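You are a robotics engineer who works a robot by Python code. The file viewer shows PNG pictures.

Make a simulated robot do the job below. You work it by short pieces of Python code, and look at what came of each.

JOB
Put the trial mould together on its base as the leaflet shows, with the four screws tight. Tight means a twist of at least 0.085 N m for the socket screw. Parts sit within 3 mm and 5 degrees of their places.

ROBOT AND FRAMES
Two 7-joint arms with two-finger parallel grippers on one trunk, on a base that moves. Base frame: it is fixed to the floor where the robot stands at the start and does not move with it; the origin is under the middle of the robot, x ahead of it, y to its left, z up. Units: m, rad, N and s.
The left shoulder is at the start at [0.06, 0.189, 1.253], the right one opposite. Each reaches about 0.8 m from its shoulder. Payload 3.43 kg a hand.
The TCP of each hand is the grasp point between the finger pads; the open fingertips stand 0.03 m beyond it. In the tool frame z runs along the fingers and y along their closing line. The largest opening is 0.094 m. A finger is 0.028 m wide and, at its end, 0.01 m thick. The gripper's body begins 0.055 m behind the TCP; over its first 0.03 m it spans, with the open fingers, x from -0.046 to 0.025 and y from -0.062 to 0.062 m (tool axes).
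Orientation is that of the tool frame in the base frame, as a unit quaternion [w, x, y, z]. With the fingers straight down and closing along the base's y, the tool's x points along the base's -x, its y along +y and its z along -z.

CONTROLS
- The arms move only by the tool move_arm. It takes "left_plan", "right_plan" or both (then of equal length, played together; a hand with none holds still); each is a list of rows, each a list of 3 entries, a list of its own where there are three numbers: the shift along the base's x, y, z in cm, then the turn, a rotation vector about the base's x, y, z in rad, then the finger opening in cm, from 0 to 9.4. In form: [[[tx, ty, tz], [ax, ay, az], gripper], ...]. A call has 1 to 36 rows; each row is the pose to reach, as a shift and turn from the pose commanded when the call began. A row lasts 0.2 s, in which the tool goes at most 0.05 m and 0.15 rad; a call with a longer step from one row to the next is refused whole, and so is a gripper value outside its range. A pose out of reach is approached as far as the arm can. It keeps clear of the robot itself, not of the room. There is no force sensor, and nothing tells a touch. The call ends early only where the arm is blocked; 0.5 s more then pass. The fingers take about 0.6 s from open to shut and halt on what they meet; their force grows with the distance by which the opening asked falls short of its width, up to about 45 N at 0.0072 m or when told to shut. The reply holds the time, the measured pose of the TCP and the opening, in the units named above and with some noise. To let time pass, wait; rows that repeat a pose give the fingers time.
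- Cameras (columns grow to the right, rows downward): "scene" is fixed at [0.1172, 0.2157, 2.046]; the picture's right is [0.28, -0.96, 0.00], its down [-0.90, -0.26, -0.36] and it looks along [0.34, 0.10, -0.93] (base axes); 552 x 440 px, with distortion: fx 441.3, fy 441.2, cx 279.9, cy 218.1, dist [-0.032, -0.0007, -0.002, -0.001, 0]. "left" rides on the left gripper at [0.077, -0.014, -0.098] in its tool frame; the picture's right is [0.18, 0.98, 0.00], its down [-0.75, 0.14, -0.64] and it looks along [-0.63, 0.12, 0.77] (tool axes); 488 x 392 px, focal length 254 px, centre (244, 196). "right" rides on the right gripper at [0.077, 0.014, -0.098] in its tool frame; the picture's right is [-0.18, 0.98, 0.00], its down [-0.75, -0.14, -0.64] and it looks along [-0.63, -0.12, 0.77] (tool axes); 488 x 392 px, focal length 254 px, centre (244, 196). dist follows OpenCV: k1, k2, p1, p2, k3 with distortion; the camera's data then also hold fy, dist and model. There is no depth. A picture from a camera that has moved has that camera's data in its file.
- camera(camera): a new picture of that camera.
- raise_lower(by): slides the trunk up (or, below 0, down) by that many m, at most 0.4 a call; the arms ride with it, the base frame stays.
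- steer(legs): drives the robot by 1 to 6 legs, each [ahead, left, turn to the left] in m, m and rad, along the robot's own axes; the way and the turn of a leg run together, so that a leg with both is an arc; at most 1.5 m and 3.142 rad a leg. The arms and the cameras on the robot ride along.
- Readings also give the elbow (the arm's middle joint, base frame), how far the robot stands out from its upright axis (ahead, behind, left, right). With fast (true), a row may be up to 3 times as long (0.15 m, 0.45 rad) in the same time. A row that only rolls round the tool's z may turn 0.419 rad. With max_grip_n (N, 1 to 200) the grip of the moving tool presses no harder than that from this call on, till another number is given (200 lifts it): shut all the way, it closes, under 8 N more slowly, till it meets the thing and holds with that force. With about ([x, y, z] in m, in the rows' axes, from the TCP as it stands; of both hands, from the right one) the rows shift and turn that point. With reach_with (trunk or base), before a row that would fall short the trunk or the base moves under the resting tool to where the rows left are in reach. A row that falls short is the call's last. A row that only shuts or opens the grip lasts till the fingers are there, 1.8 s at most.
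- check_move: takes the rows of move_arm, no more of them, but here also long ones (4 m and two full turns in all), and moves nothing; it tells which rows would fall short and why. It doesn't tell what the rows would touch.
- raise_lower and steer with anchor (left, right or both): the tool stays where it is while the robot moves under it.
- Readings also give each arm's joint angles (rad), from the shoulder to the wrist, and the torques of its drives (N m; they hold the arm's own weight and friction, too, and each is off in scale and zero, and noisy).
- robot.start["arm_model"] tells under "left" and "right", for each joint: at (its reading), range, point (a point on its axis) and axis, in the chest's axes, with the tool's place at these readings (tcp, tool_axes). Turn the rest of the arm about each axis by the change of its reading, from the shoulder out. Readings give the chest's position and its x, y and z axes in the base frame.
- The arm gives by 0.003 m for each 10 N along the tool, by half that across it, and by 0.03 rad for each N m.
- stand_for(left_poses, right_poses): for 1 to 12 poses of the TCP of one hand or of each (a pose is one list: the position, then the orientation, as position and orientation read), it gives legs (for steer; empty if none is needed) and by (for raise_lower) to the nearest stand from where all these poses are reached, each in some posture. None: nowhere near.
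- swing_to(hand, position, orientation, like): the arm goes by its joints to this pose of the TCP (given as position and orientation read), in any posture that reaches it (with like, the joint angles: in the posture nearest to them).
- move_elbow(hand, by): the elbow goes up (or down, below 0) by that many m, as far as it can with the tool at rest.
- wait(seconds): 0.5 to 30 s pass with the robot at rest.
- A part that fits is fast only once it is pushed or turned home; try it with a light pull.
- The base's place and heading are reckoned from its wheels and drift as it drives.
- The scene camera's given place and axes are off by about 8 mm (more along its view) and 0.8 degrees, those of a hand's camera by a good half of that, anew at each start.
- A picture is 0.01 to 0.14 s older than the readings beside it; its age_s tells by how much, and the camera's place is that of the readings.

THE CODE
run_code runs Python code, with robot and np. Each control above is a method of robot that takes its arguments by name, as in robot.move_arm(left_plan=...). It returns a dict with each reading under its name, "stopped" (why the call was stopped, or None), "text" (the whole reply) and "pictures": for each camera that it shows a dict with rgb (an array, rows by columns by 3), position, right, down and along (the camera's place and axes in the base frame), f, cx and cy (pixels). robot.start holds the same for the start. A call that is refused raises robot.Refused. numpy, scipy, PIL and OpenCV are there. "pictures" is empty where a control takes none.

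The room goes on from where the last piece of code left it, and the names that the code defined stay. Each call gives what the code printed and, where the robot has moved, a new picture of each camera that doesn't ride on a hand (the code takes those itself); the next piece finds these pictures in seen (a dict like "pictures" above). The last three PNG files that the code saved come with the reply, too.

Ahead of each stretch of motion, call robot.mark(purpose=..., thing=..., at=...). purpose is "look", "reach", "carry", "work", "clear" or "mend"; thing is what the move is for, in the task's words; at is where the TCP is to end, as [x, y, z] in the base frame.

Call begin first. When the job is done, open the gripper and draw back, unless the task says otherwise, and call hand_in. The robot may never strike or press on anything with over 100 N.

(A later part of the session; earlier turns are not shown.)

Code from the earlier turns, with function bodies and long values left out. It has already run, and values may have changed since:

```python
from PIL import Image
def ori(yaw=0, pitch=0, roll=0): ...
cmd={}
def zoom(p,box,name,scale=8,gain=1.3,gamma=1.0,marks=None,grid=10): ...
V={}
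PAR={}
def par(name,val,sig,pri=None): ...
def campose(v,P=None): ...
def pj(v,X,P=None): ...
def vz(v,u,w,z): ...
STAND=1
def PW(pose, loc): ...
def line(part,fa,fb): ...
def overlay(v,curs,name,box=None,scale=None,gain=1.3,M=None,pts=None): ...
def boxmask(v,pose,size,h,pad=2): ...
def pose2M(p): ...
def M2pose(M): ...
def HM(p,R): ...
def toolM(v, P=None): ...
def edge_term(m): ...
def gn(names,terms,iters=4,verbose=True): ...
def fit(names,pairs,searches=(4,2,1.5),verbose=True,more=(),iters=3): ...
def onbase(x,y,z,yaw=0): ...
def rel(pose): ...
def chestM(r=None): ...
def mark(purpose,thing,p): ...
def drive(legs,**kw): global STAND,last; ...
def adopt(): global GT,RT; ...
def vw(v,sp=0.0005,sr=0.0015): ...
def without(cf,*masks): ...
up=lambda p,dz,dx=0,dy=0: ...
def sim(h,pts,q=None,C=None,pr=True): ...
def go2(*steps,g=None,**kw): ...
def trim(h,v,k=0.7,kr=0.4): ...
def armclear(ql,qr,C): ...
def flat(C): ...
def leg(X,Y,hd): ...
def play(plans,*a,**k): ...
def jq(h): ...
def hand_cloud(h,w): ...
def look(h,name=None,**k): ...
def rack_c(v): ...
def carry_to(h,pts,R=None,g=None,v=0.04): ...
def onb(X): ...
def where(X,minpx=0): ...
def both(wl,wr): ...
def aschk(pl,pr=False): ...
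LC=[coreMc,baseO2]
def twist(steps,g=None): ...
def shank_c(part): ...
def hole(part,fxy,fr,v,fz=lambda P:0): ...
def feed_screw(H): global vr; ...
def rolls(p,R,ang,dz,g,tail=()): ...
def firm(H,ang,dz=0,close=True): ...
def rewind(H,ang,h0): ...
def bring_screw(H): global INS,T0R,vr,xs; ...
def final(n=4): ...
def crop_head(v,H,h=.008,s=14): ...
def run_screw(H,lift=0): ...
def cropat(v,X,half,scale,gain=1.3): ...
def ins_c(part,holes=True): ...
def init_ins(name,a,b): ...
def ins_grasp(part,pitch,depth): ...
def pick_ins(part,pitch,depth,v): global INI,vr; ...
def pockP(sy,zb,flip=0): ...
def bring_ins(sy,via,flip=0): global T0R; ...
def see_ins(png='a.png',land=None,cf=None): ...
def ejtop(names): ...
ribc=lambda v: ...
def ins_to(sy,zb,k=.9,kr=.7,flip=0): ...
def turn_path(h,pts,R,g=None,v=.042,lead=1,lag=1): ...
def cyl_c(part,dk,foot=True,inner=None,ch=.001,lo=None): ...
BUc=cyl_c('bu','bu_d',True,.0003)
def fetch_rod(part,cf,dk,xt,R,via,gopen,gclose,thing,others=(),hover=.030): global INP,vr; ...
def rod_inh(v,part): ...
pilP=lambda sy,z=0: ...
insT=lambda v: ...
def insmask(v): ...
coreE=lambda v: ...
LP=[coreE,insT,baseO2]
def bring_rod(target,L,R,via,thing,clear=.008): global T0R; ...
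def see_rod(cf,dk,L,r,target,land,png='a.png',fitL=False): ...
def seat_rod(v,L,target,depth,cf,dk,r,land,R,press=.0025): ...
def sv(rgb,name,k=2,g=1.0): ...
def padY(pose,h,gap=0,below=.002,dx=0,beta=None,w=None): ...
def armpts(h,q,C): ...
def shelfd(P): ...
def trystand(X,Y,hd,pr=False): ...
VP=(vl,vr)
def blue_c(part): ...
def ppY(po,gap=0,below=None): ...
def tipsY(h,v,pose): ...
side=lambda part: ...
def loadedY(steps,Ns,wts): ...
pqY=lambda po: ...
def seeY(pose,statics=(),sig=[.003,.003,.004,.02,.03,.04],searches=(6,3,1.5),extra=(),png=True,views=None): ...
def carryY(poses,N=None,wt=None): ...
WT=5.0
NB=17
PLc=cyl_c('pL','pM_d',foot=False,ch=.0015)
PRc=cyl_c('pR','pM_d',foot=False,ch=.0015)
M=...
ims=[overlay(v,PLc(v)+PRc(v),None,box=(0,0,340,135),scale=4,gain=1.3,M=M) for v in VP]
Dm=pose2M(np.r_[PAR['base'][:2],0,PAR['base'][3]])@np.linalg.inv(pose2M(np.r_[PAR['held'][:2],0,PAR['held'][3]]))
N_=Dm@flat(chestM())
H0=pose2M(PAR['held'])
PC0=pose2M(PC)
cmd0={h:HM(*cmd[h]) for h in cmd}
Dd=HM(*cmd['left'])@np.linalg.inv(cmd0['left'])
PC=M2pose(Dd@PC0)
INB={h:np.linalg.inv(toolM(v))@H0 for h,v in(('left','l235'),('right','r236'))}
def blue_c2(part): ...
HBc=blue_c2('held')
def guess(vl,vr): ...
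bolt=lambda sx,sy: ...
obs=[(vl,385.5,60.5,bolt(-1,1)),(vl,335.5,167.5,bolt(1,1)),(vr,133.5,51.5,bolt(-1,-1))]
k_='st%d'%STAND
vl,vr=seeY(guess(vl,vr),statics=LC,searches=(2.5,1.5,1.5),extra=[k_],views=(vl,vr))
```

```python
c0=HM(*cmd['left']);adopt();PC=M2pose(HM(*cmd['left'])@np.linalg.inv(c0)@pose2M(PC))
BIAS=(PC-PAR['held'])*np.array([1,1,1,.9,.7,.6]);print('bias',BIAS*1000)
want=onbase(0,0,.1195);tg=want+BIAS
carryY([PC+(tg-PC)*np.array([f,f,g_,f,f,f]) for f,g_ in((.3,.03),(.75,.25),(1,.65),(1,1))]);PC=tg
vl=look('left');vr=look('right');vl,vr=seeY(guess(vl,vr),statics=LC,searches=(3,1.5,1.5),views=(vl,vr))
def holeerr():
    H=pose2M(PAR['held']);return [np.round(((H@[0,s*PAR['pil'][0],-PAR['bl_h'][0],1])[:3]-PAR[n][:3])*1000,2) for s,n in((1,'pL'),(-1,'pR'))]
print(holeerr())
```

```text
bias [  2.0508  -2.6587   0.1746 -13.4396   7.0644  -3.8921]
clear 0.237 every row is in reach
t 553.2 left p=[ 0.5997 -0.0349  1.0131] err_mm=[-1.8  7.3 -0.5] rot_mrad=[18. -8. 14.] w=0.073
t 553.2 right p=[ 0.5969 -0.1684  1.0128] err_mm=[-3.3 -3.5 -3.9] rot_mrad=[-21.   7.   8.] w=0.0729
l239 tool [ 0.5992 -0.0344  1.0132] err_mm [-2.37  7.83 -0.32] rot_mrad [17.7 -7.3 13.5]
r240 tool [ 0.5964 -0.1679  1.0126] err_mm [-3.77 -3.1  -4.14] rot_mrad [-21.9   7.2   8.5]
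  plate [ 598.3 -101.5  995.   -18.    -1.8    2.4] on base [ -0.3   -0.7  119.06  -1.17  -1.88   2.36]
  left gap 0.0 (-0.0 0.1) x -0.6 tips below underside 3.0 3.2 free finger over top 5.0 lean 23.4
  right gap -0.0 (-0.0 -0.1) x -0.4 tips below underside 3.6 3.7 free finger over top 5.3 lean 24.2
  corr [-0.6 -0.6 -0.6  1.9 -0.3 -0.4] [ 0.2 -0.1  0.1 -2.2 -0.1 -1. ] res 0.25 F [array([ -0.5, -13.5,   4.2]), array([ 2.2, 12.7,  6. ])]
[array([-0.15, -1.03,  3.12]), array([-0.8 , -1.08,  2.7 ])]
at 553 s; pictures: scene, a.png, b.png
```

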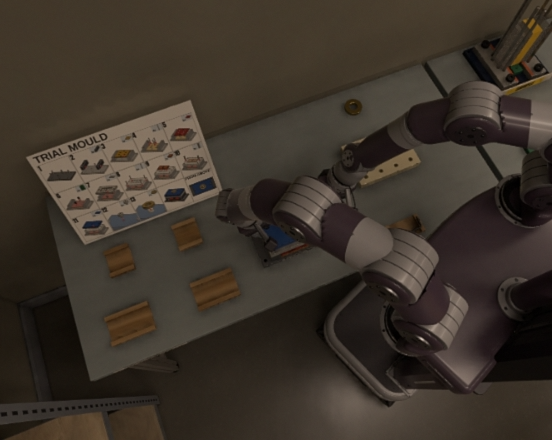

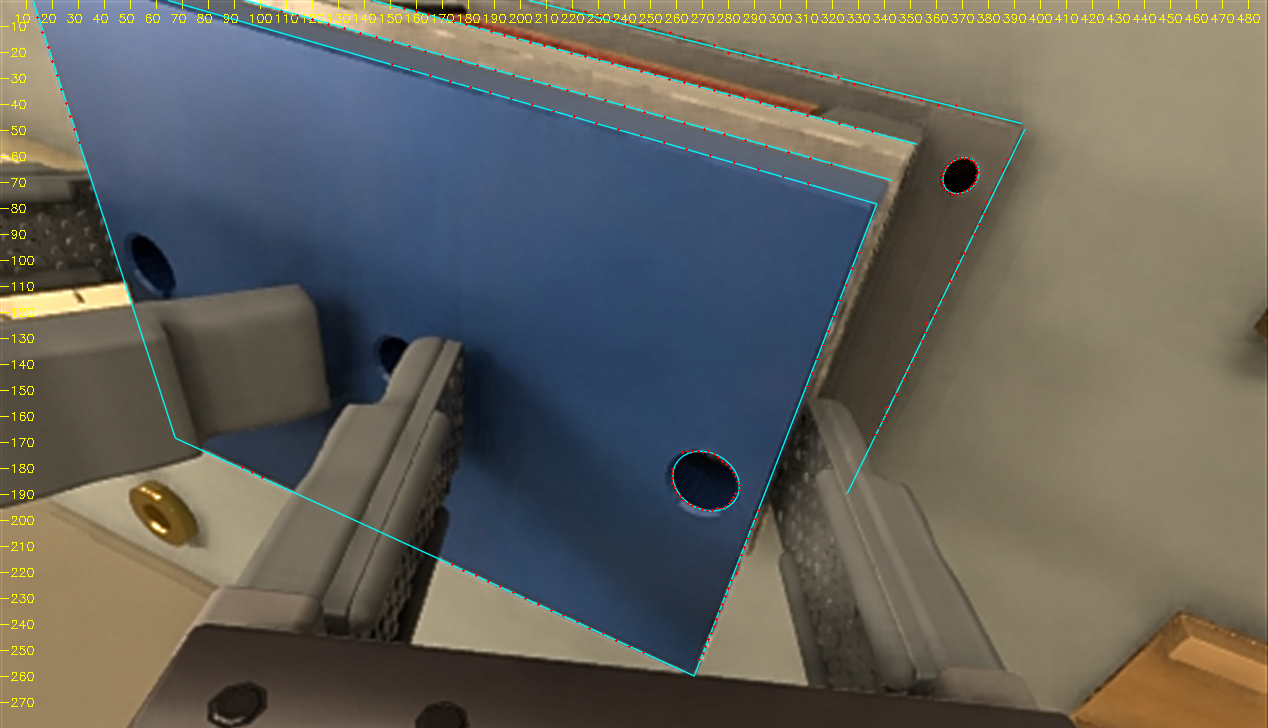

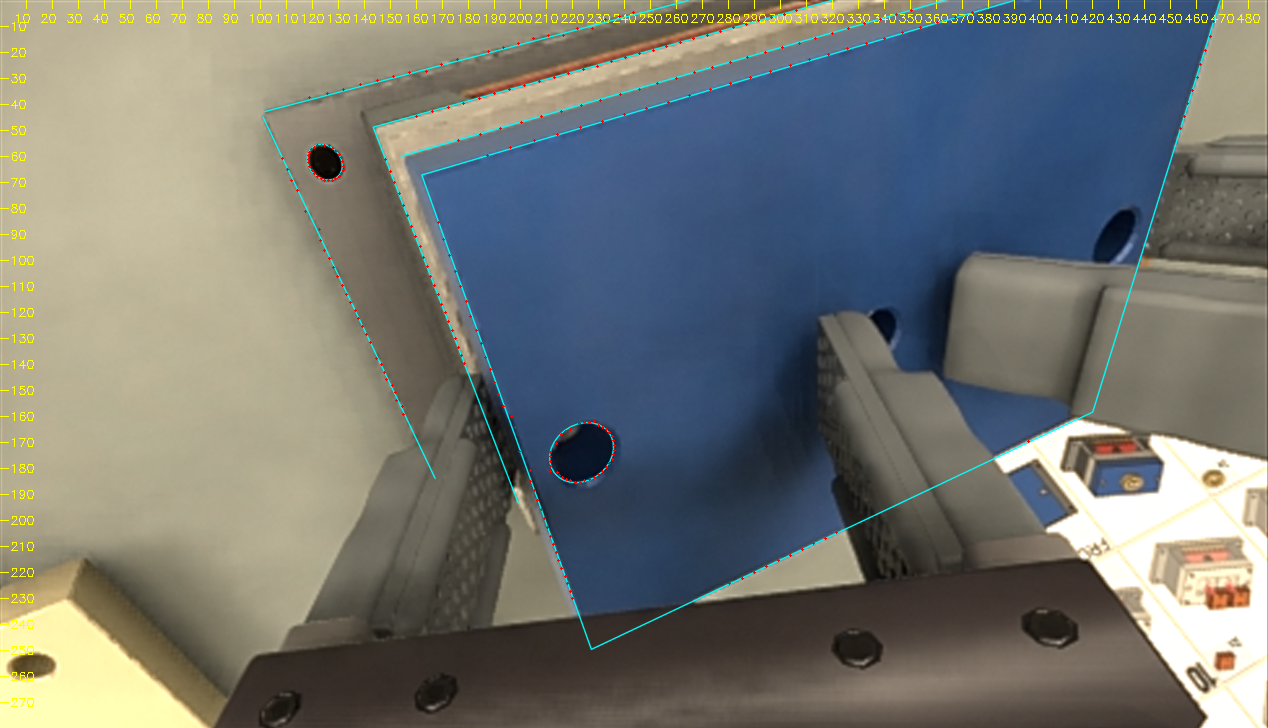

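```python
BIAS=BIAS+np.array([.0004,.0008,.0003,.001,.001,-.001])
carryY([onbase(0,0,z)+BIAS for z in(.1180,.1155,.1125,.109)])
vl=look('left');vr=look('right');vl,vr=seeY(guess(vl,vr),statics=LC,searches=(3,1.5,1.5),views=(vl,vr));print(holeerr())
```

```text
clear 0.237 every row is in reach
t 554.3 left p=[ 0.5999 -0.0328  1.0025] err_mm=[-1.8  8.6 -0.9] rot_mrad=[18. -5. 12.] w=0.073
t 554.3 right p=[ 0.597  -0.1675  1.0035] err_mm=[-3.7 -3.5 -3. ] rot_mrad=[-22.   8.   7.] w=0.0732
l241 tool [ 0.5996 -0.0329  1.0031] err_mm [-2.16  8.58 -0.31] rot_mrad [17.5 -6.5 11.2]
r242 tool [ 0.5971 -0.1672  1.003 ] err_mm [-3.52 -3.18 -3.55] rot_mrad [-22.9   8.2   7.1]
  plate [ 598.5 -100.5  985.   -17.4   -2.9    2. ] on base [ -0.12   0.33 109.16  -0.5   -2.89   1.91]
  left gap 0.0 (-0.0 0.1) x -0.6 tips below underside 3.0 3.1 free finger over top 5.0 lean 23.4
  right gap 0.2 (0.2 0.1) x -0.4 tips below underside 3.6 3.7 free finger over top 5.5 lean 24.2
  corr [-0.8 -1.1 -0.3  0.6  0.8  0.7] [-0.1 -0.   0.  -2.5  0.5 -0. ] res 0.24 F [array([  0.2, -14.1,   3.4]), array([ 1.5, 12.6,  6.6])]
[array([ 0.01, -0.03, -6.86]), array([-0.54, -0.08, -7.12])]
at 554 s; pictures: scene, a.png, b.png
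```

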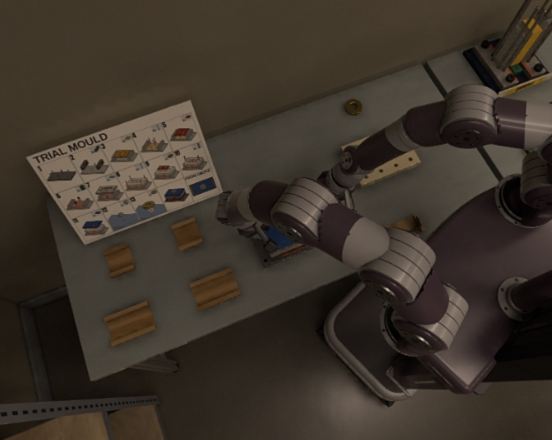

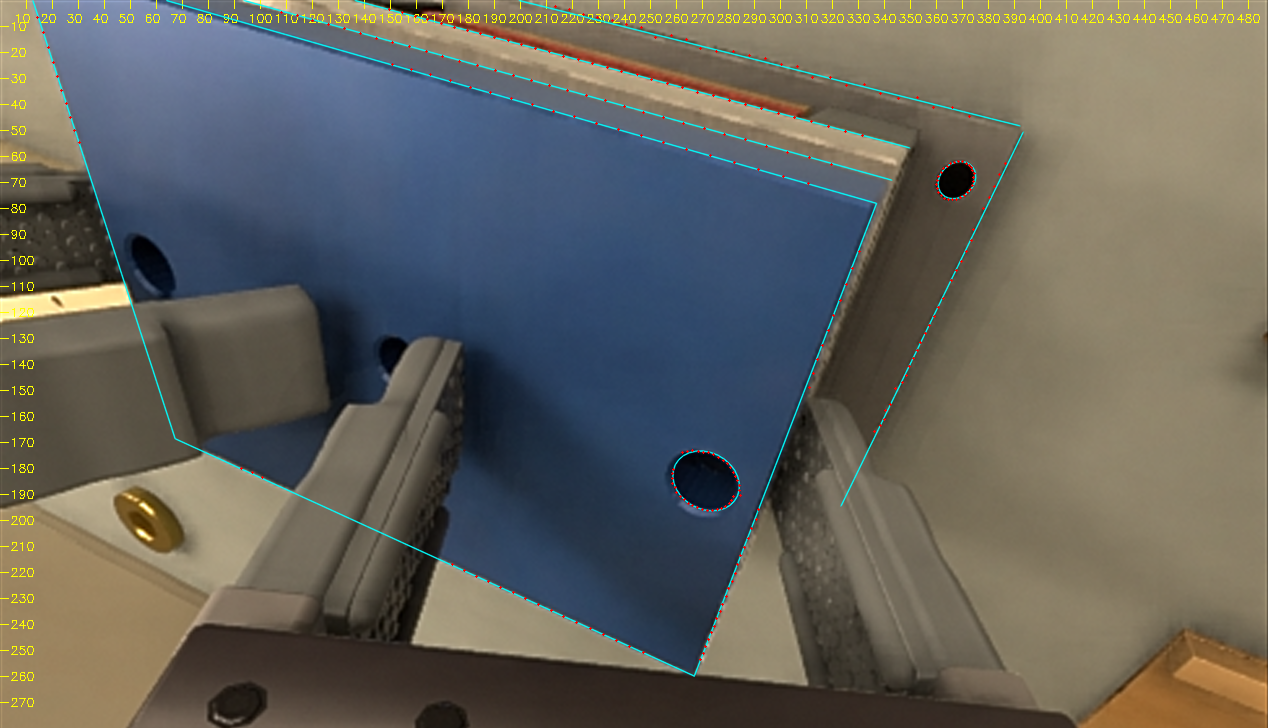

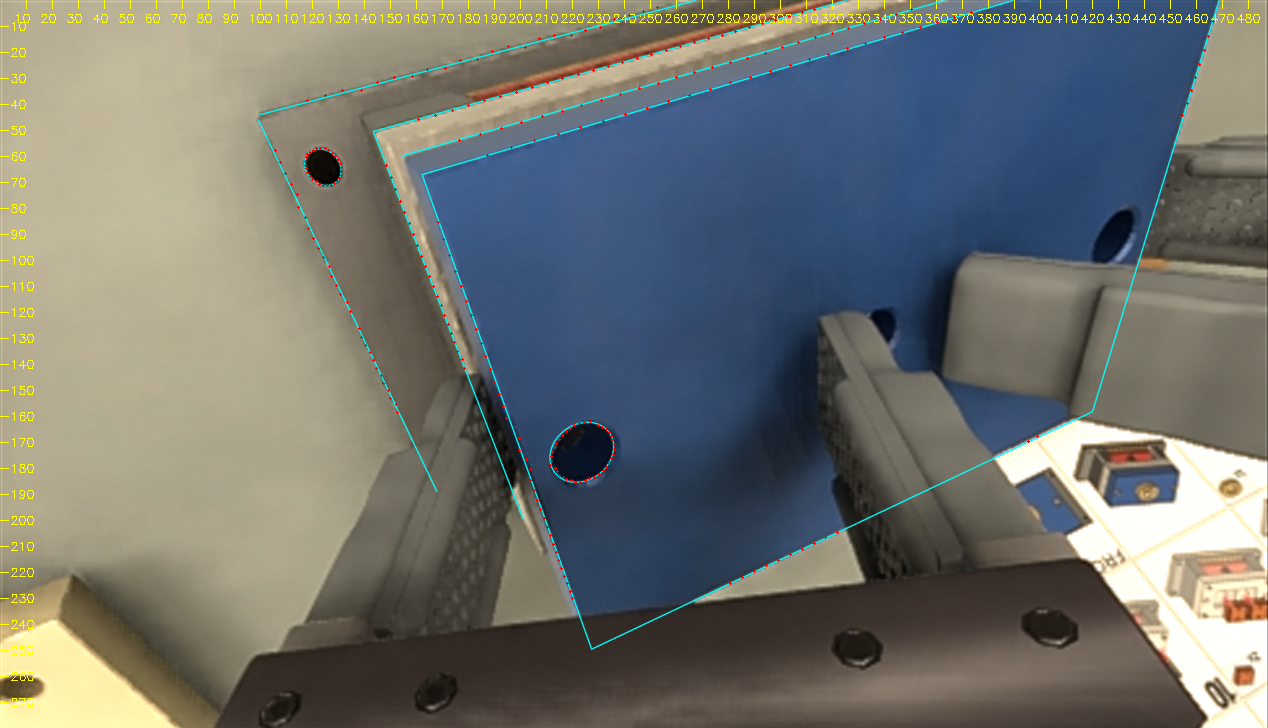

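```python
st=loadedY([pqY(onbase(0,0,z)+BIAS) for z in(.105,.100,.096,.0935,.0922,.0918)],[NB,NB,NB,NB,15,12],[WT,WT,WT,WT,3,1])
go2(*[(s,1) for s in st])
vl=look('left');vr=look('right');vl,vr=seeY(guess(vl,vr),statics=LC,searches=(3,1.5,1.5),views=(vl,vr));print(holeerr())
```

```text
t 555.9 left p=[ 0.6    -0.0328  0.9844] err_mm=[-1.7  7.4 -1. ] rot_mrad=[13. -5. 14.] w=0.0728
t 555.9 right p=[ 0.5966 -0.1674  0.9856] err_mm=[-3.3 -1.6 -1.6] rot_mrad=[-12.   2.   7.] w=0.0725
l243 tool [ 0.5991 -0.0328  0.9844] err_mm [-2.67  7.36 -1.06] rot_mrad [13.5 -4.7 13.7]
r244 tool [ 0.5957 -0.1667  0.985 ] err_mm [-4.24 -0.91 -2.31] rot_mrad [-12.4   1.5   7.6]
  plate [ 598.1 -100.2  966.9  -19.5   -7.2   -1.3] on base [-0.54  0.61 90.99 -2.68 -7.14 -1.47]
  left gap 0.2 (0.2 0.2) x -0.6 tips below underside 3.2 3.2 free finger over top 4.4 lean 23.1
  right gap 0.0 (0.0 0.0) x -0.3 tips below underside 3.6 3.8 free finger over top 5.7 lean 24.7
  corr [-0.5 -0.8 -0.5  2.1 -1.3 -1. ] [ 0.5 -0.5 -0.  -2.7 -1.2 -1.5] res 0.25 F [array([-0.4, -9.6,  0.8]), array([ 1.7, 11.4,  1.9])]
[array([ -0.17,   0.17, -25.36]), array([ -1.05,   0.12, -24.97])]
at 556 s; pictures: scene, a.png, b.png
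```

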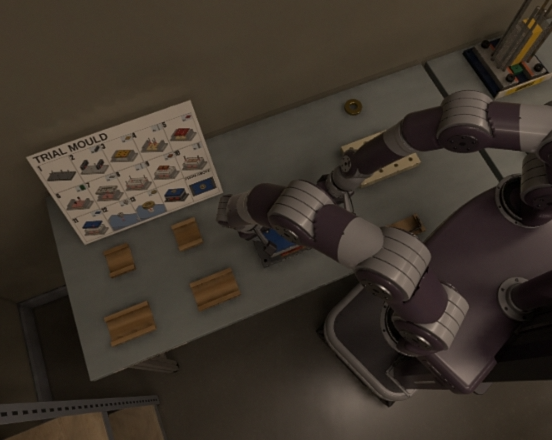

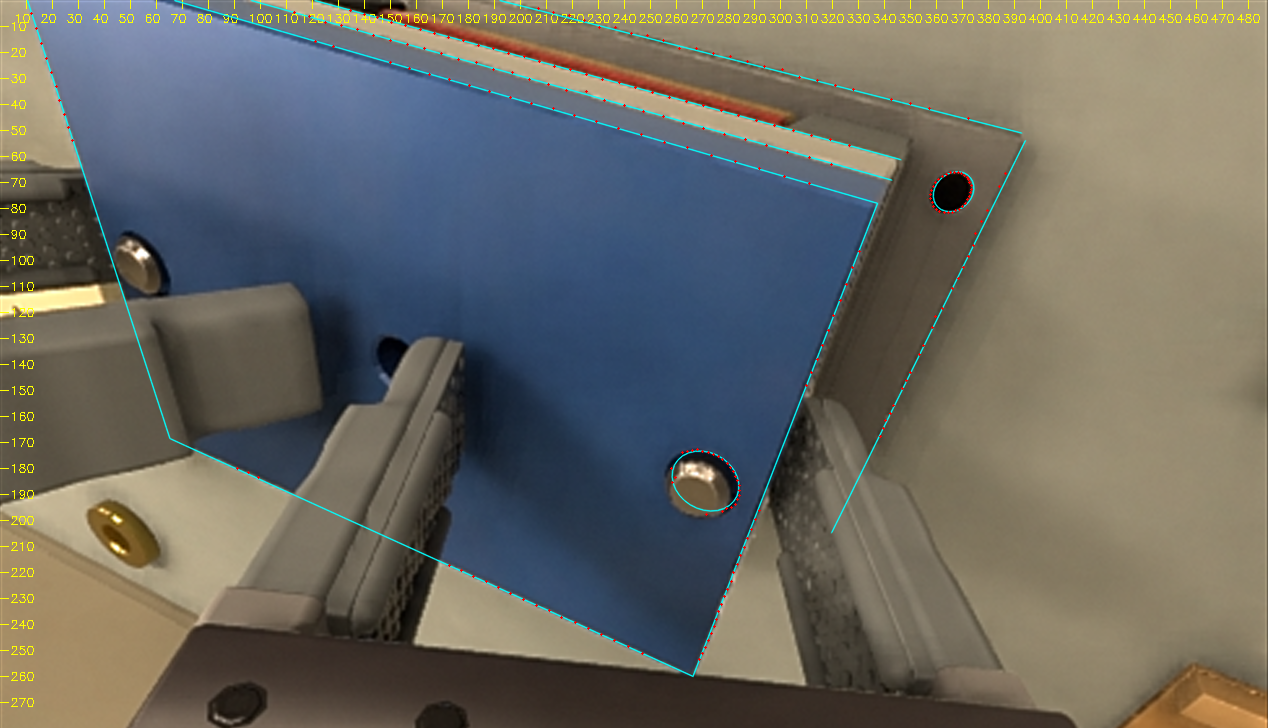

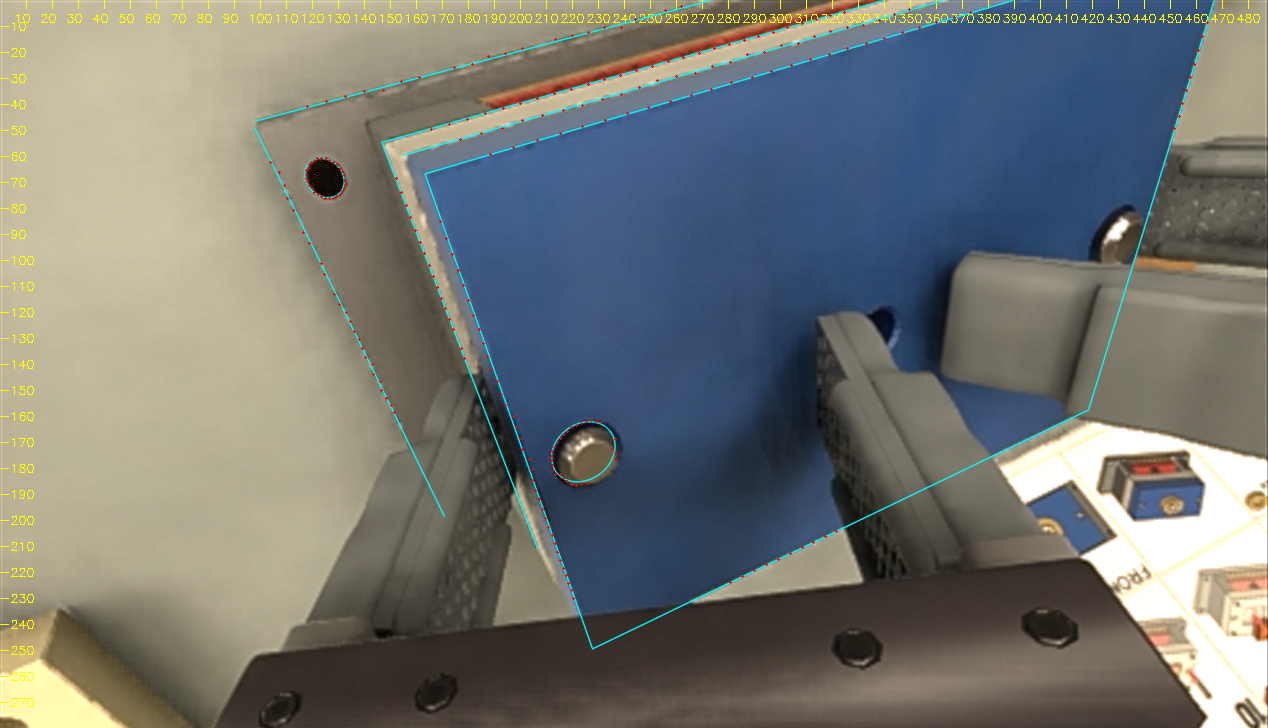

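```python
po=onbase(0,0,.0918)+BIAS
rel_=ppY(up(po,.04),.018)
Lp=dict(p=rel_['left']['p']+[-.02,.10,.03],R=rel_['left']['R'])
ql=sim('left',[rel_['left'],Lp])[-1]
BZ=.0165
def tryR(yb,yb2,yr,pr_,yr2):
    Rb,Rb2,Rr,Rr2=ori(yb),ori(yb2),ori(yr,pr_),ori(yr2,pr_);bu=PAR['bu'][:3];mc=onbase(0,0,.0918)[:3];ri=PAR['ri'][:3]
    pts=[rel_['right'],dict(p=bu+[0,0,BZ+.04],R=Rb),dict(p=bu+[0,0,BZ],R=Rb),dict(p=bu+[0,0,BZ+.05],R=Rb),dict(p=mc+[0,0,.0155+BZ+.04],R=Rb2),dict(p=mc+[0,0,.0155+BZ],R=Rb2),dict(p=mc+[0,0,.0155+BZ+.035],R=Rb2),
         dict(p=ri+[0,0,.06],R=Rr),dict(p=ri+[0,0,.021],R=Rr),dict(p=ri+[0,0,.07],R=Rr),dict(p=mc+[0,0,.06],R=Rr2),dict(p=mc+[0,0,.033],R=Rr2)]
    qs=sim('right',pts);print([round(armclear(ql,q,chestM()),3) for q in qs])
tryR(0,25,5,8,35)
print(chestM())
print(where(PAR['bu'][:3])[:6]);print(where(PAR['ri'][:3])[:6])
```

```text
left [ 0.6035 -0.0176  1.0263] [ 0.26  0.68  0.64  1.2   0.42  0.92 -0.94] 0.0
left [0.5835 0.0824 1.0563] [ 0.44  1.04 -0.14  1.57  0.34  0.94 -1.05] 0.0146
right [ 0.5985 -0.1881  1.0249] [-0.52  0.23  1.16  1.26  1.06  0.3  -0.1 ] 0.0
right [ 0.762  -0.4988  0.9571] [0.23 0.66 0.77 1.29 0.   0.42 0.11] 0.0
right [ 0.762  -0.4988  0.9171] [0.23 0.78 0.78 1.21 0.   0.37 0.11] 0.0
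right [ 0.762  -0.4988  0.9671] [0.23 0.63 0.77 1.3  0.   0.43 0.11] 0.0
right [ 0.5986 -0.1009  1.0397] [-0.74  0.81  0.49  1.    0.    0.84  0.65] 0.0
right [ 0.5986 -0.1009  0.9997] [-0.74  0.9   0.5   0.95  0.    0.78  0.65] 0.0
right [ 0.5986 -0.1009  1.0347] [-0.74  0.82  0.5   0.99  0.    0.83  0.65] 0.0
right [ 0.908  -0.4528  0.9312] [ 0.17  1.21  0.41  0.72 -0.02  0.66  0.1 ] 0.0
right [ 0.908  -0.4528  0.8922] [ 0.17  1.35  0.37  0.63 -0.02  0.65  0.1 ] 0.0
right [ 0.908  -0.4528  0.9412] [ 0.17  1.17  0.42  0.74 -0.02  0.67  0.1 ] 0.0
right [ 0.5986 -0.1009  1.0277] [-0.76  0.72  0.6   1.07 -0.11  0.62  0.59] 0.0
right [ 0.5986 -0.1009  1.0007] [-0.76  0.79  0.61  1.04 -0.12  0.58  0.6 ] 0.0
[np.float64(0.32), np.float64(0.462), np.float64(0.463), np.float64(0.461), np.float64(0.227), np.float64(0.227), np.float64(0.227), np.float64(0.463), np.float64(0.466), np.float64(0.462), np.float64(0.227), np.float64(0.23)]
[[ 0.9408 -0.339   0.0012  0.2448]
 [ 0.339   0.9408  0.0019 -0.3858]
 [-0.0017 -0.0014  1.      1.2826]
 [ 0.      0.      0.      1.    ]]
[(0.18, 'r219', [132, 172]), (0.18, 'r220', [129, 173]), (0.205, 'r218', [144, 145]), (0.208, 'r174', [185, 158]), (0.209, 'r173', [185, 158]), (0.211, 'r157', [121, 130])]
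[(0.189, 'r200', [11, 126]), (0.19, 'r199', [12, 127]), (0.212, 'r_i1', [47, 110]), (0.267, 'r_s1', [396, 59]), (0.331, 'r156', [142, 235]), (0.331, 'r157', [143, 236])]
at 556 s; pictures: none, as the robot has not moved
```

```python
def viewof(h,p,R,X,w=None):
    ot,Rt=campose('tool'+h);Xc=((np.atleast_2d(X)-p)@R-ot)@Rt;return np.round(np.stack([254*Xc[:,0]/Xc[:,2]+244,254*Xc[:,1]/Xc[:,2]+196],1)),np.round(Xc[:,2],3)
mc=onbase(0,0,.0918)[:3]
for p,R in [([.56,.05,1.05],ori(0,8,-12)),([.55,.05,1.05],ori(-20,10,-10)),([.57,.06,1.04],ori(0,10,-18)),([.54,.05,1.04],ori(0,10,-20))]:
    q=sim('left',[rel_['left'],dict(p=np.array(p),R=R)])[-1];print('   ',viewof('left',np.array(p),R,[mc,mc+[0,0,.015]]),R[:,2])
zoom(V['r219'],(100,140,170,210),'a.png',12,1.3)
```

```text
left [ 0.6035 -0.0176  1.0263] [ 0.26  0.68  0.64  1.2   0.42  0.92 -0.94] 0.0
left [0.56 0.05 1.05] [ 0.41  0.45  0.74  1.36  0.4   0.68 -1.1 ] 0.0
    (array([[ 88., 113.],
       [ 76., 122.]]), array([0.218, 0.208])) [ 0.1361 -0.2079 -0.9686]
left [ 0.6035 -0.0176  1.0263] [ 0.26  0.68  0.64  1.2   0.42  0.92 -0.94] 0.0
left [0.55 0.05 1.05] [ 0.42  0.44  0.75  1.35  0.36  0.71 -1.42] 0.0
    (array([[125., 168.],
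       [117., 178.]]), array([0.257, 0.247])) [ 0.1013 -0.2217 -0.9698]
left [ 0.6035 -0.0176  1.0263] [ 0.26  0.68  0.64  1.2   0.42  0.92 -0.94] 0.0
left [0.57 0.06 1.04] [ 0.46  0.57  0.7   1.25  0.48  0.8  -1.2 ] 0.0
    (array([[ 89.,  98.],
       [ 75., 106.]]), array([0.216, 0.206])) [ 0.1651 -0.309  -0.9366]
left [ 0.6035 -0.0176  1.0263] [ 0.26  0.68  0.64  1.2   0.42  0.92 -0.94] 0.0
left [0.54 0.05 1.04] [ 0.51  0.5   0.75  1.33  0.51  0.79 -1.29] 0.0
    (array([[115., 130.],
       [104., 138.]]), array([0.241, 0.231])) [ 0.1632 -0.342  -0.9254]
at 556 s; pictures: a.png
```

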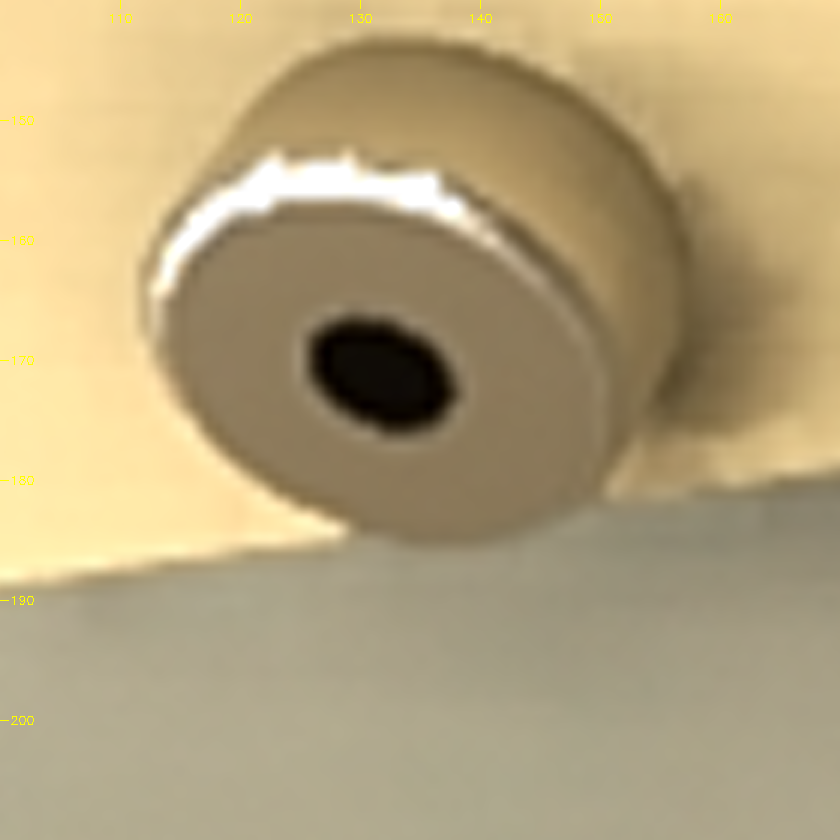

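```python
mark('clear','blue plate',rel_['right']['p'])
st=loadedY([pqY(po),ppY(po,0)],[6,2],[.3,0])+[ppY(po,.002),ppY(up(po,.002),.005),ppY(up(po,.015),.009),rel_]
go2(*[(s,1) for s in st])
vl=look('left');vr=look('right')
par('blM',onbase(0,0,.0918),[.001,.001,.001,.01,.005,.005])
def blueM_c(v):
    C=blue_c2('blM')(v)[:-2];return C+[hole('blM',lambda P:np.array([0,0]),lambda P:P['bl_r'][1],v)]
mk=lambda v:boxmask(v,PAR['blM'],PAR['bl_size'],PAR['bl_h'][-1],pad=3)
M=fit(['blM',vw(vl),vw(vr)],[(v,c) for v in(vl,vr) for c in[blueM_c]+[without(l,mk(v)) for l in LC]],(3,1.5),verbose=False);print(rel(PAR['blM']),PAR['vw_'+vl]*1000,PAR['vw_'+vr]*1000)
for v,n in((vl,'a.png'),(vr,'b.png')): overlay(v,[m['cur'] for m in M if m['v']==v],n,box=(0,0,488,280),scale=2.6,gain=1.5,M=M)
```

```text
t 557.5 left p=[ 0.6002 -0.0137  1.0257] err_mm=[-3.3  3.9 -0.6] rot_mrad=[-4.  1. 12.] w=0.0715
t 557.5 right p=[ 0.598  -0.188   1.0255] err_mm=[-0.5  0.1  0.7] rot_mrad=[-3. -0.  9.] w=0.0715
l245 tool [ 0.5999 -0.0137  1.0257] err_mm [-3.54  3.93 -0.58] rot_mrad [-2.4  1.8 11.5]
r246 tool [ 0.5976 -0.1879  1.0252] err_mm [-0.91  0.2   0.32] rot_mrad [-3.1 -0.   8.3]
[-0.59  0.18 90.01 -1.39 -1.97 -2.81] [-0.0774 -0.6755 -0.1168  1.8017  0.5275  1.1367] [-0.4031  0.5112  0.18   -1.7497  0.0237 -0.3104]
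at 557 s; pictures: scene, a.png, b.png
```

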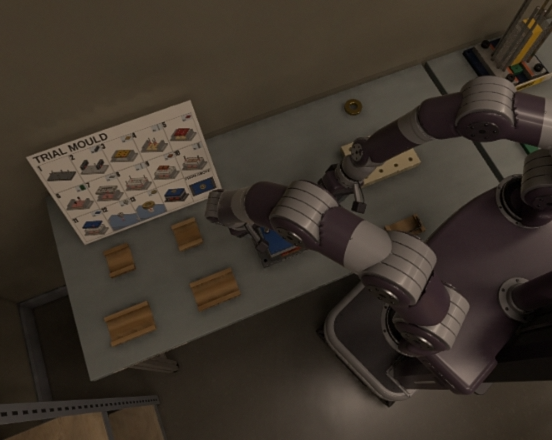

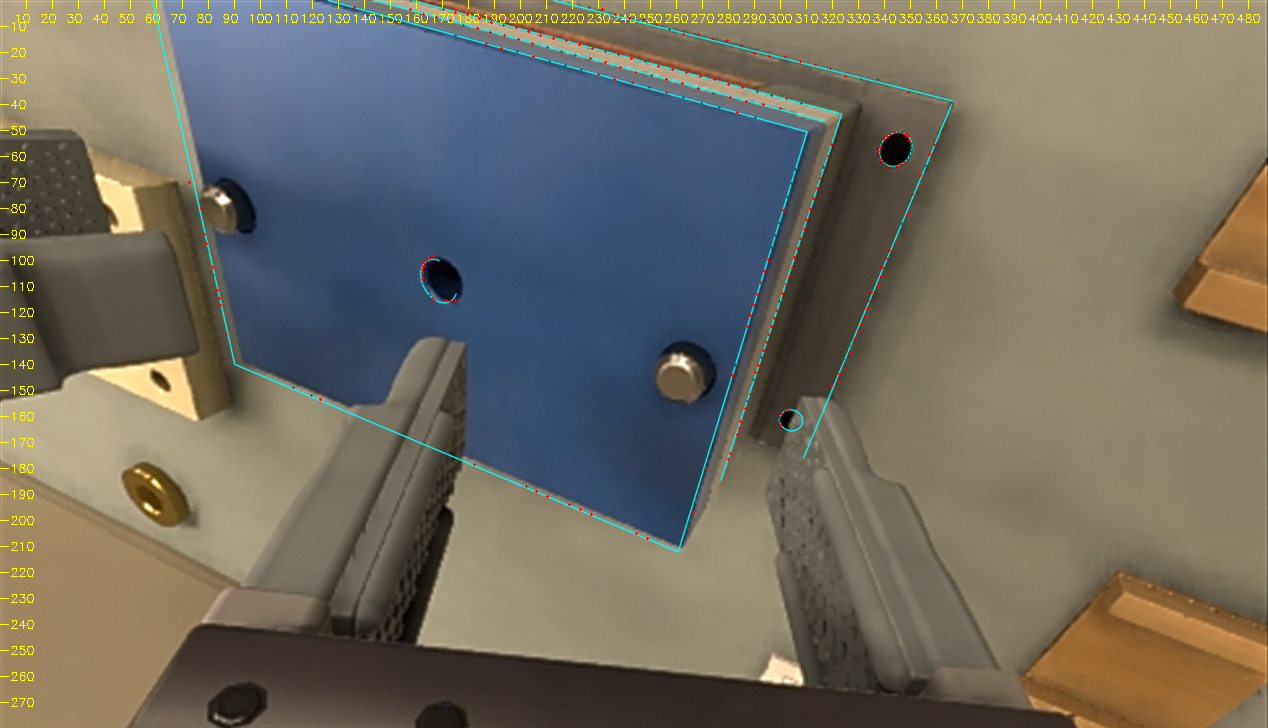

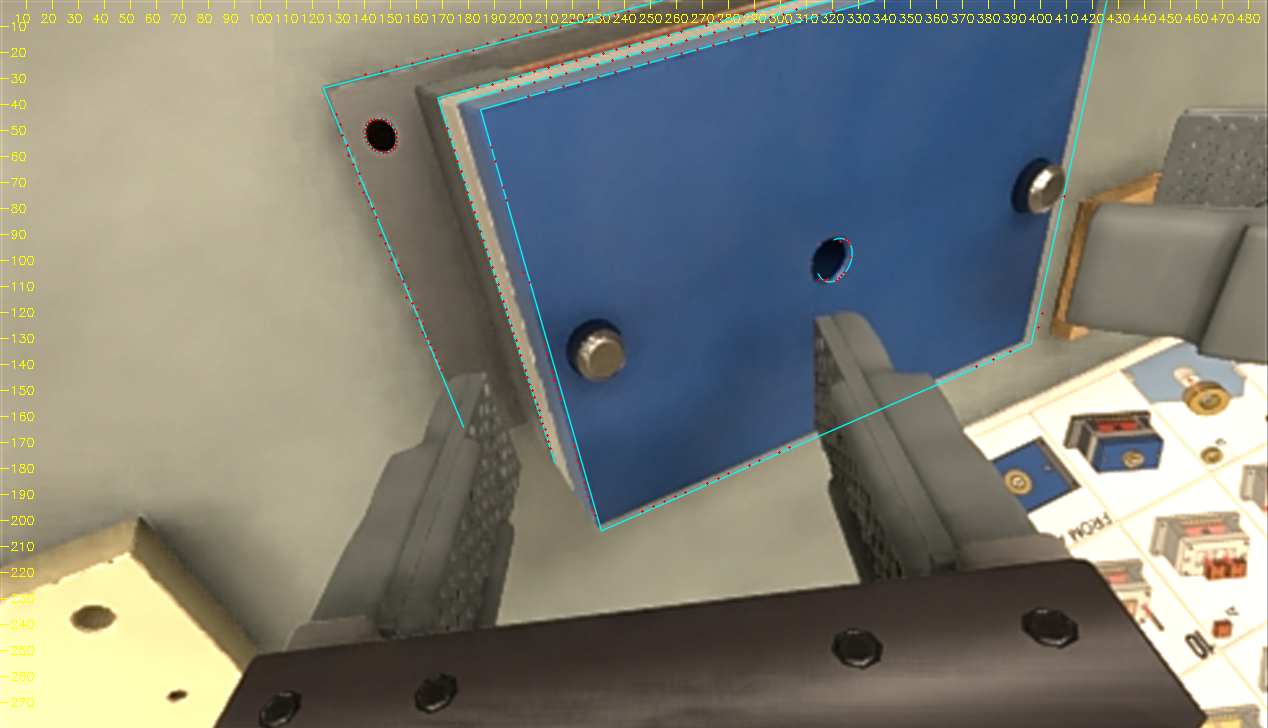

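```python
for z0 in(.0855,.088):
    par('blM',onbase(0,0,z0),[.001,.001,.004,.01,.005,.005])
    M=fit(['blM',vw(vl),vw(vr)],[(v,c) for v in(vl,vr) for c in[blueM_c]+[without(l,mk(v)) for l in LC]],(2,1.5,1.2),verbose=False);print(rel(PAR['blM']),PAR['vw_'+vl]*1000,PAR['vw_'+vr]*1000,np.median(np.abs(np.concatenate([edge_term(m)[0](PAR) for m in M])))*.3)
overlay(vl,[m['cur'] for m in M if m['v']==vl]+PLc(vl)+PRc(vl),'a.png',box=(150,10,380,230),scale=5,gain=1.6);overlay(vr,[m['cur'] for m in M if m['v']==vr]+PLc(vr)+PRc(vr),'b.png',box=(110,10,340,230),scale=5,gain=1.6)
zoom(V[vr],(110,10,340,230),'c.png',5,1.6)
```

```text
[-0.2  -0.06 86.84 -0.58  1.21 -1.16] [-0.0531 -0.5241 -0.3825  1.3363  0.4555  0.3225] [-0.2786  0.4516  0.0259 -1.4456  0.3903  0.2017] 0.1514285799335122
[-0.2  -0.07 86.88 -0.5   1.21 -1.14] [-0.0601 -0.5495 -0.3376  1.3426  0.4949  0.5064] [-0.2723  0.4351  0.0469 -1.4065  0.3571  0.1882] 0.14672177772718084
at 557 s; pictures: a.png, b.png, c.png
```

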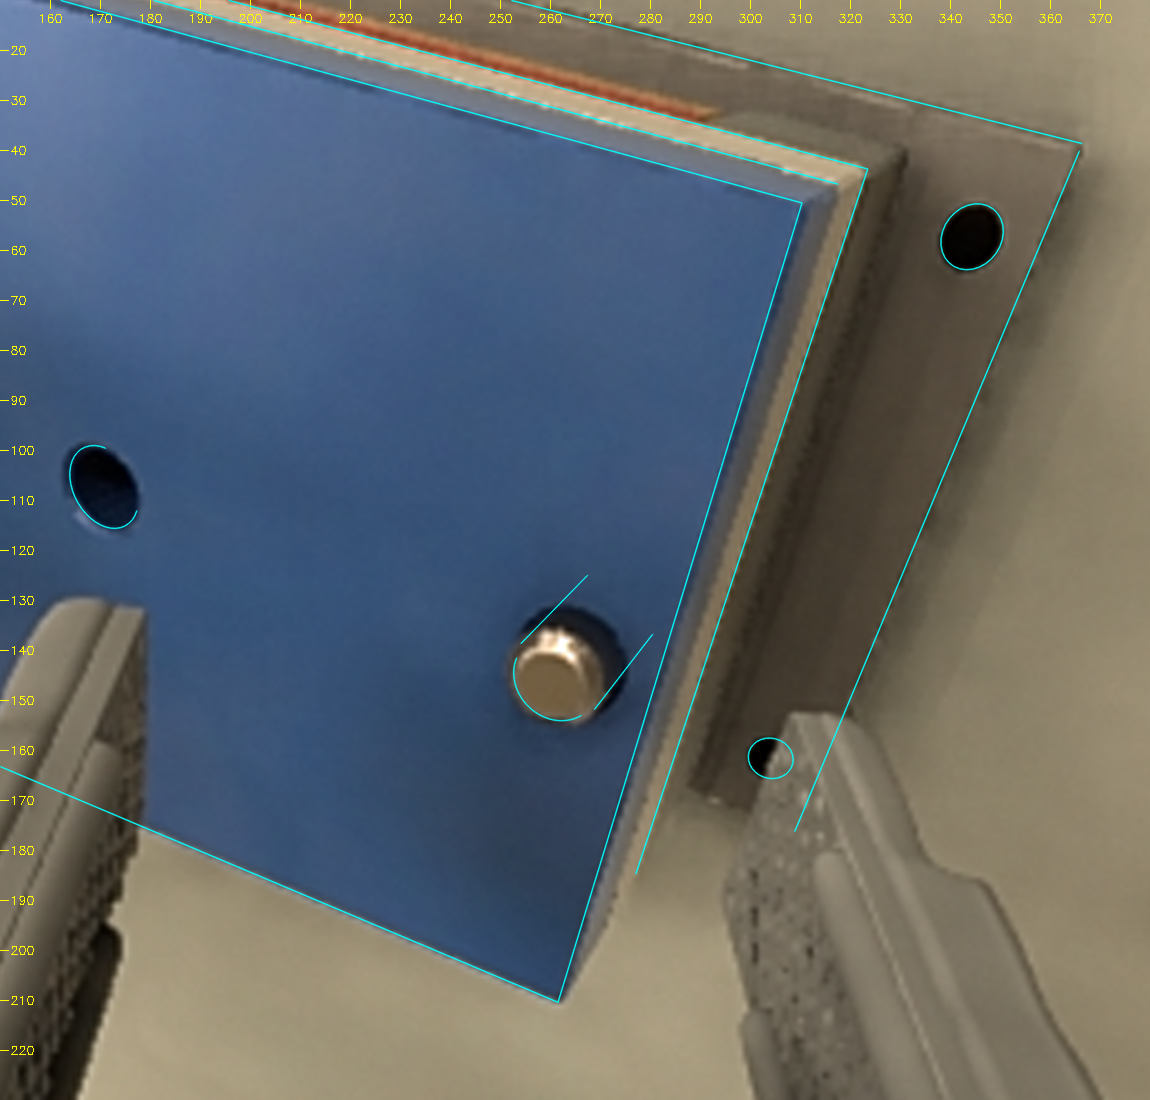

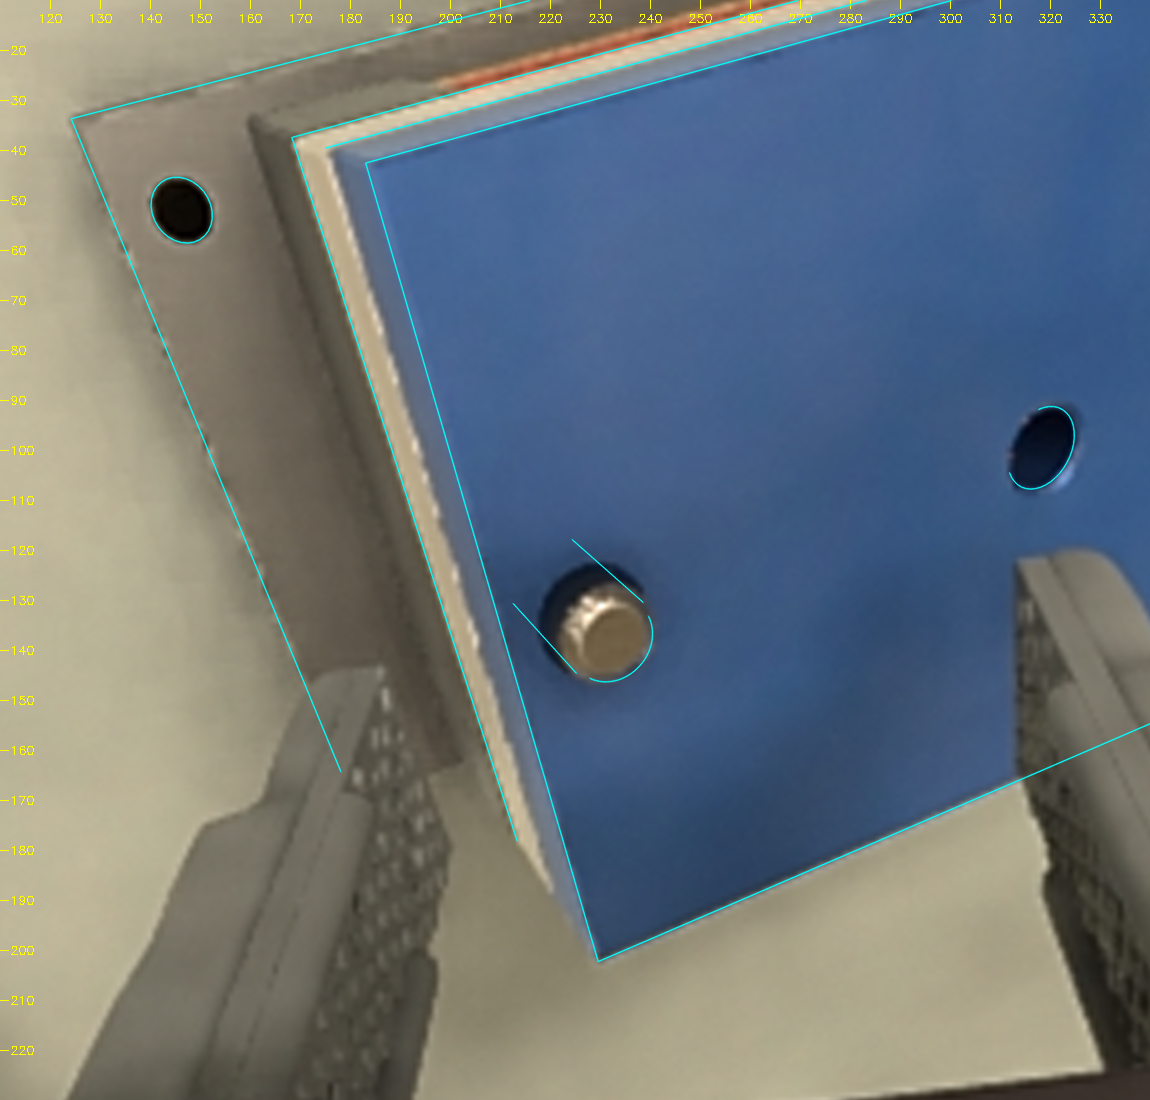

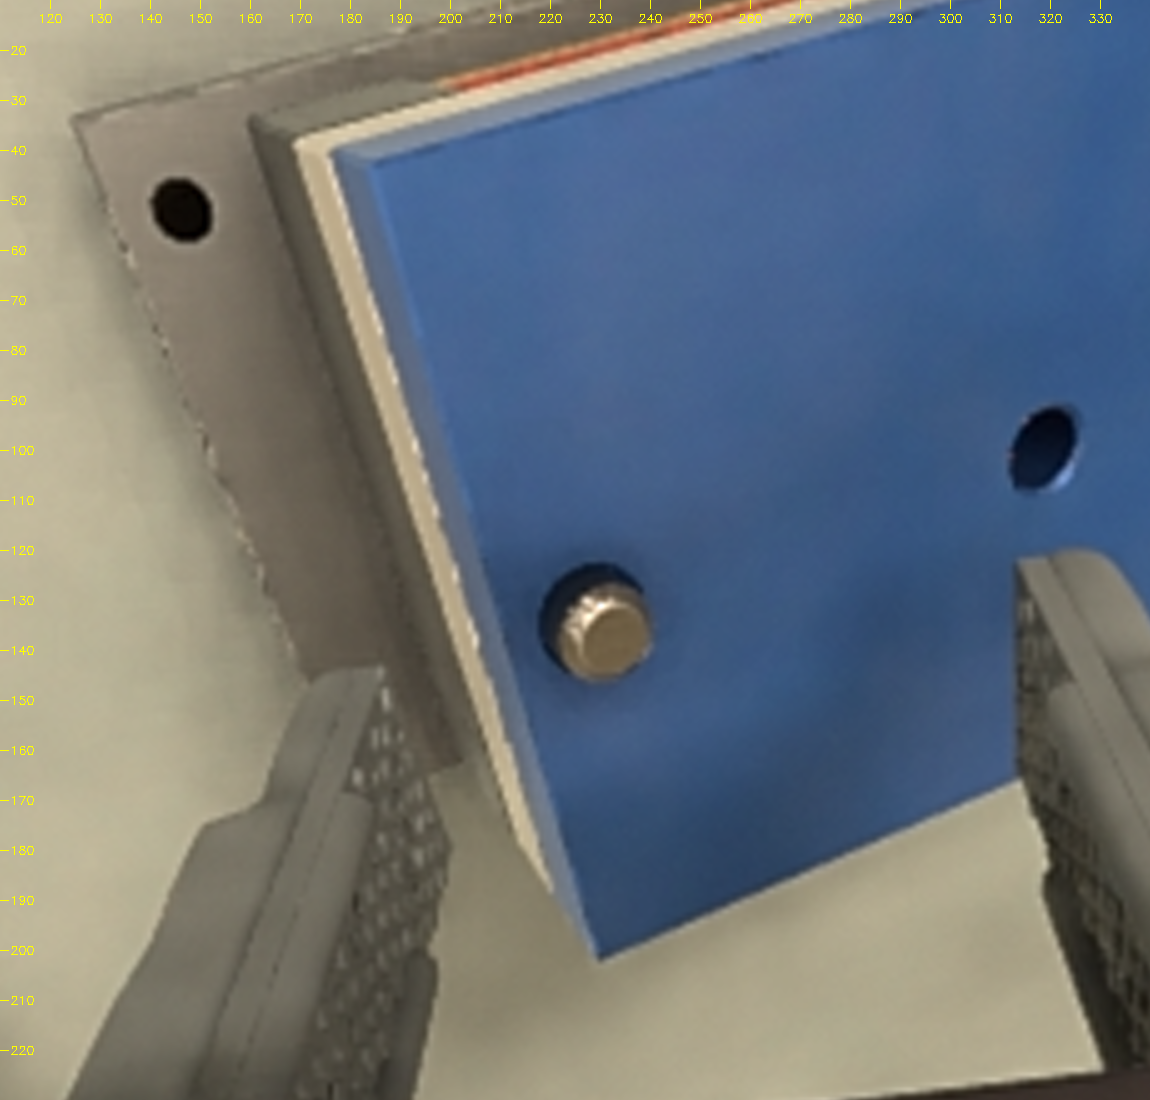

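```python
trim('right',vr,.5,.4)
Rb=ori(0);xt=np.array([0,0,BZ]);tg=PAR['bu'][:3]-Rb@xt
mark('reach','sprue bush',tg)
wr=turn_path('right',[cmd['right'][0]+[.03,-.09,.005],tg+[-.01,.03,.055],tg+[0,0,.028]],Rb,.042)
wl=carry_to('left',[[.57,.06,1.04]],ori(0,10,-18));wl=wl+[dict(n=1)]*(len(wr)-len(wl))
pl=both(wl,wr);aschk(pl)
print([round(float((hand_cloud('right',max(w,.02))@R.T+p)[:,2].min()),3) for p,R,w in pl['right']])
play(pl)
v=look('right');old=PAR['bu'].copy();par('bu',old,[.002,.002,.0005,1e-5])
M=fit(['bu',vw(v,.0015,.003)],[(v,BUc),(v,rack_c)],(4,2,1.5),verbose=False);print('moved',(PAR['bu']-old)*1000,'corr',PAR['vw_'+v]*1000,jq('right'))
overlay(v,BUc(v)+rack_c(v),'a.png',box=(60,0,440,260),scale=3.4,M=M)
vl=look('left');overlay(vl,blueM_c(vl),'b.png',box=(0,0,260,220),scale=5,gain=1.5)
```

```text
arm 0.3 hands 83.0 every row is in reach
[0.979, 0.987, 0.99, 0.989, 0.98, 0.972, 0.963, 0.955, 0.946, 0.935, 0.92, 0.915]
t 560.2 left p=[0.5665 0.0639 1.0392] err_mm=[-3.5  3.9 -0.8] rot_mrad=[-5. -1.  6.] w=0.0715
t 560.2 right p=[ 0.7616 -0.4998  0.9452] err_mm=[-0.4 -1.1  0.1] rot_mrad=[-1.  4. -0.] w=0.0415
r247 tool [ 0.7618 -0.4996  0.9445] err_mm [-0.24 -0.8  -0.54] rot_mrad [-0.9  4.1 -0.1]
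moved [-0.1564 -0.2886  0.1689 -0.    ] corr [ 1.1029 -0.5329 -0.6972 -0.5462 -0.2218  0.1603] [0.234 0.684 0.789 1.262 0.003 0.408 0.108]
l248 tool [0.566  0.0639 1.039 ] err_mm [-3.97  3.9  -0.96] rot_mrad [-3.7 -1.2  4.4]
at 560 s; pictures: scene, a.png, b.png
```

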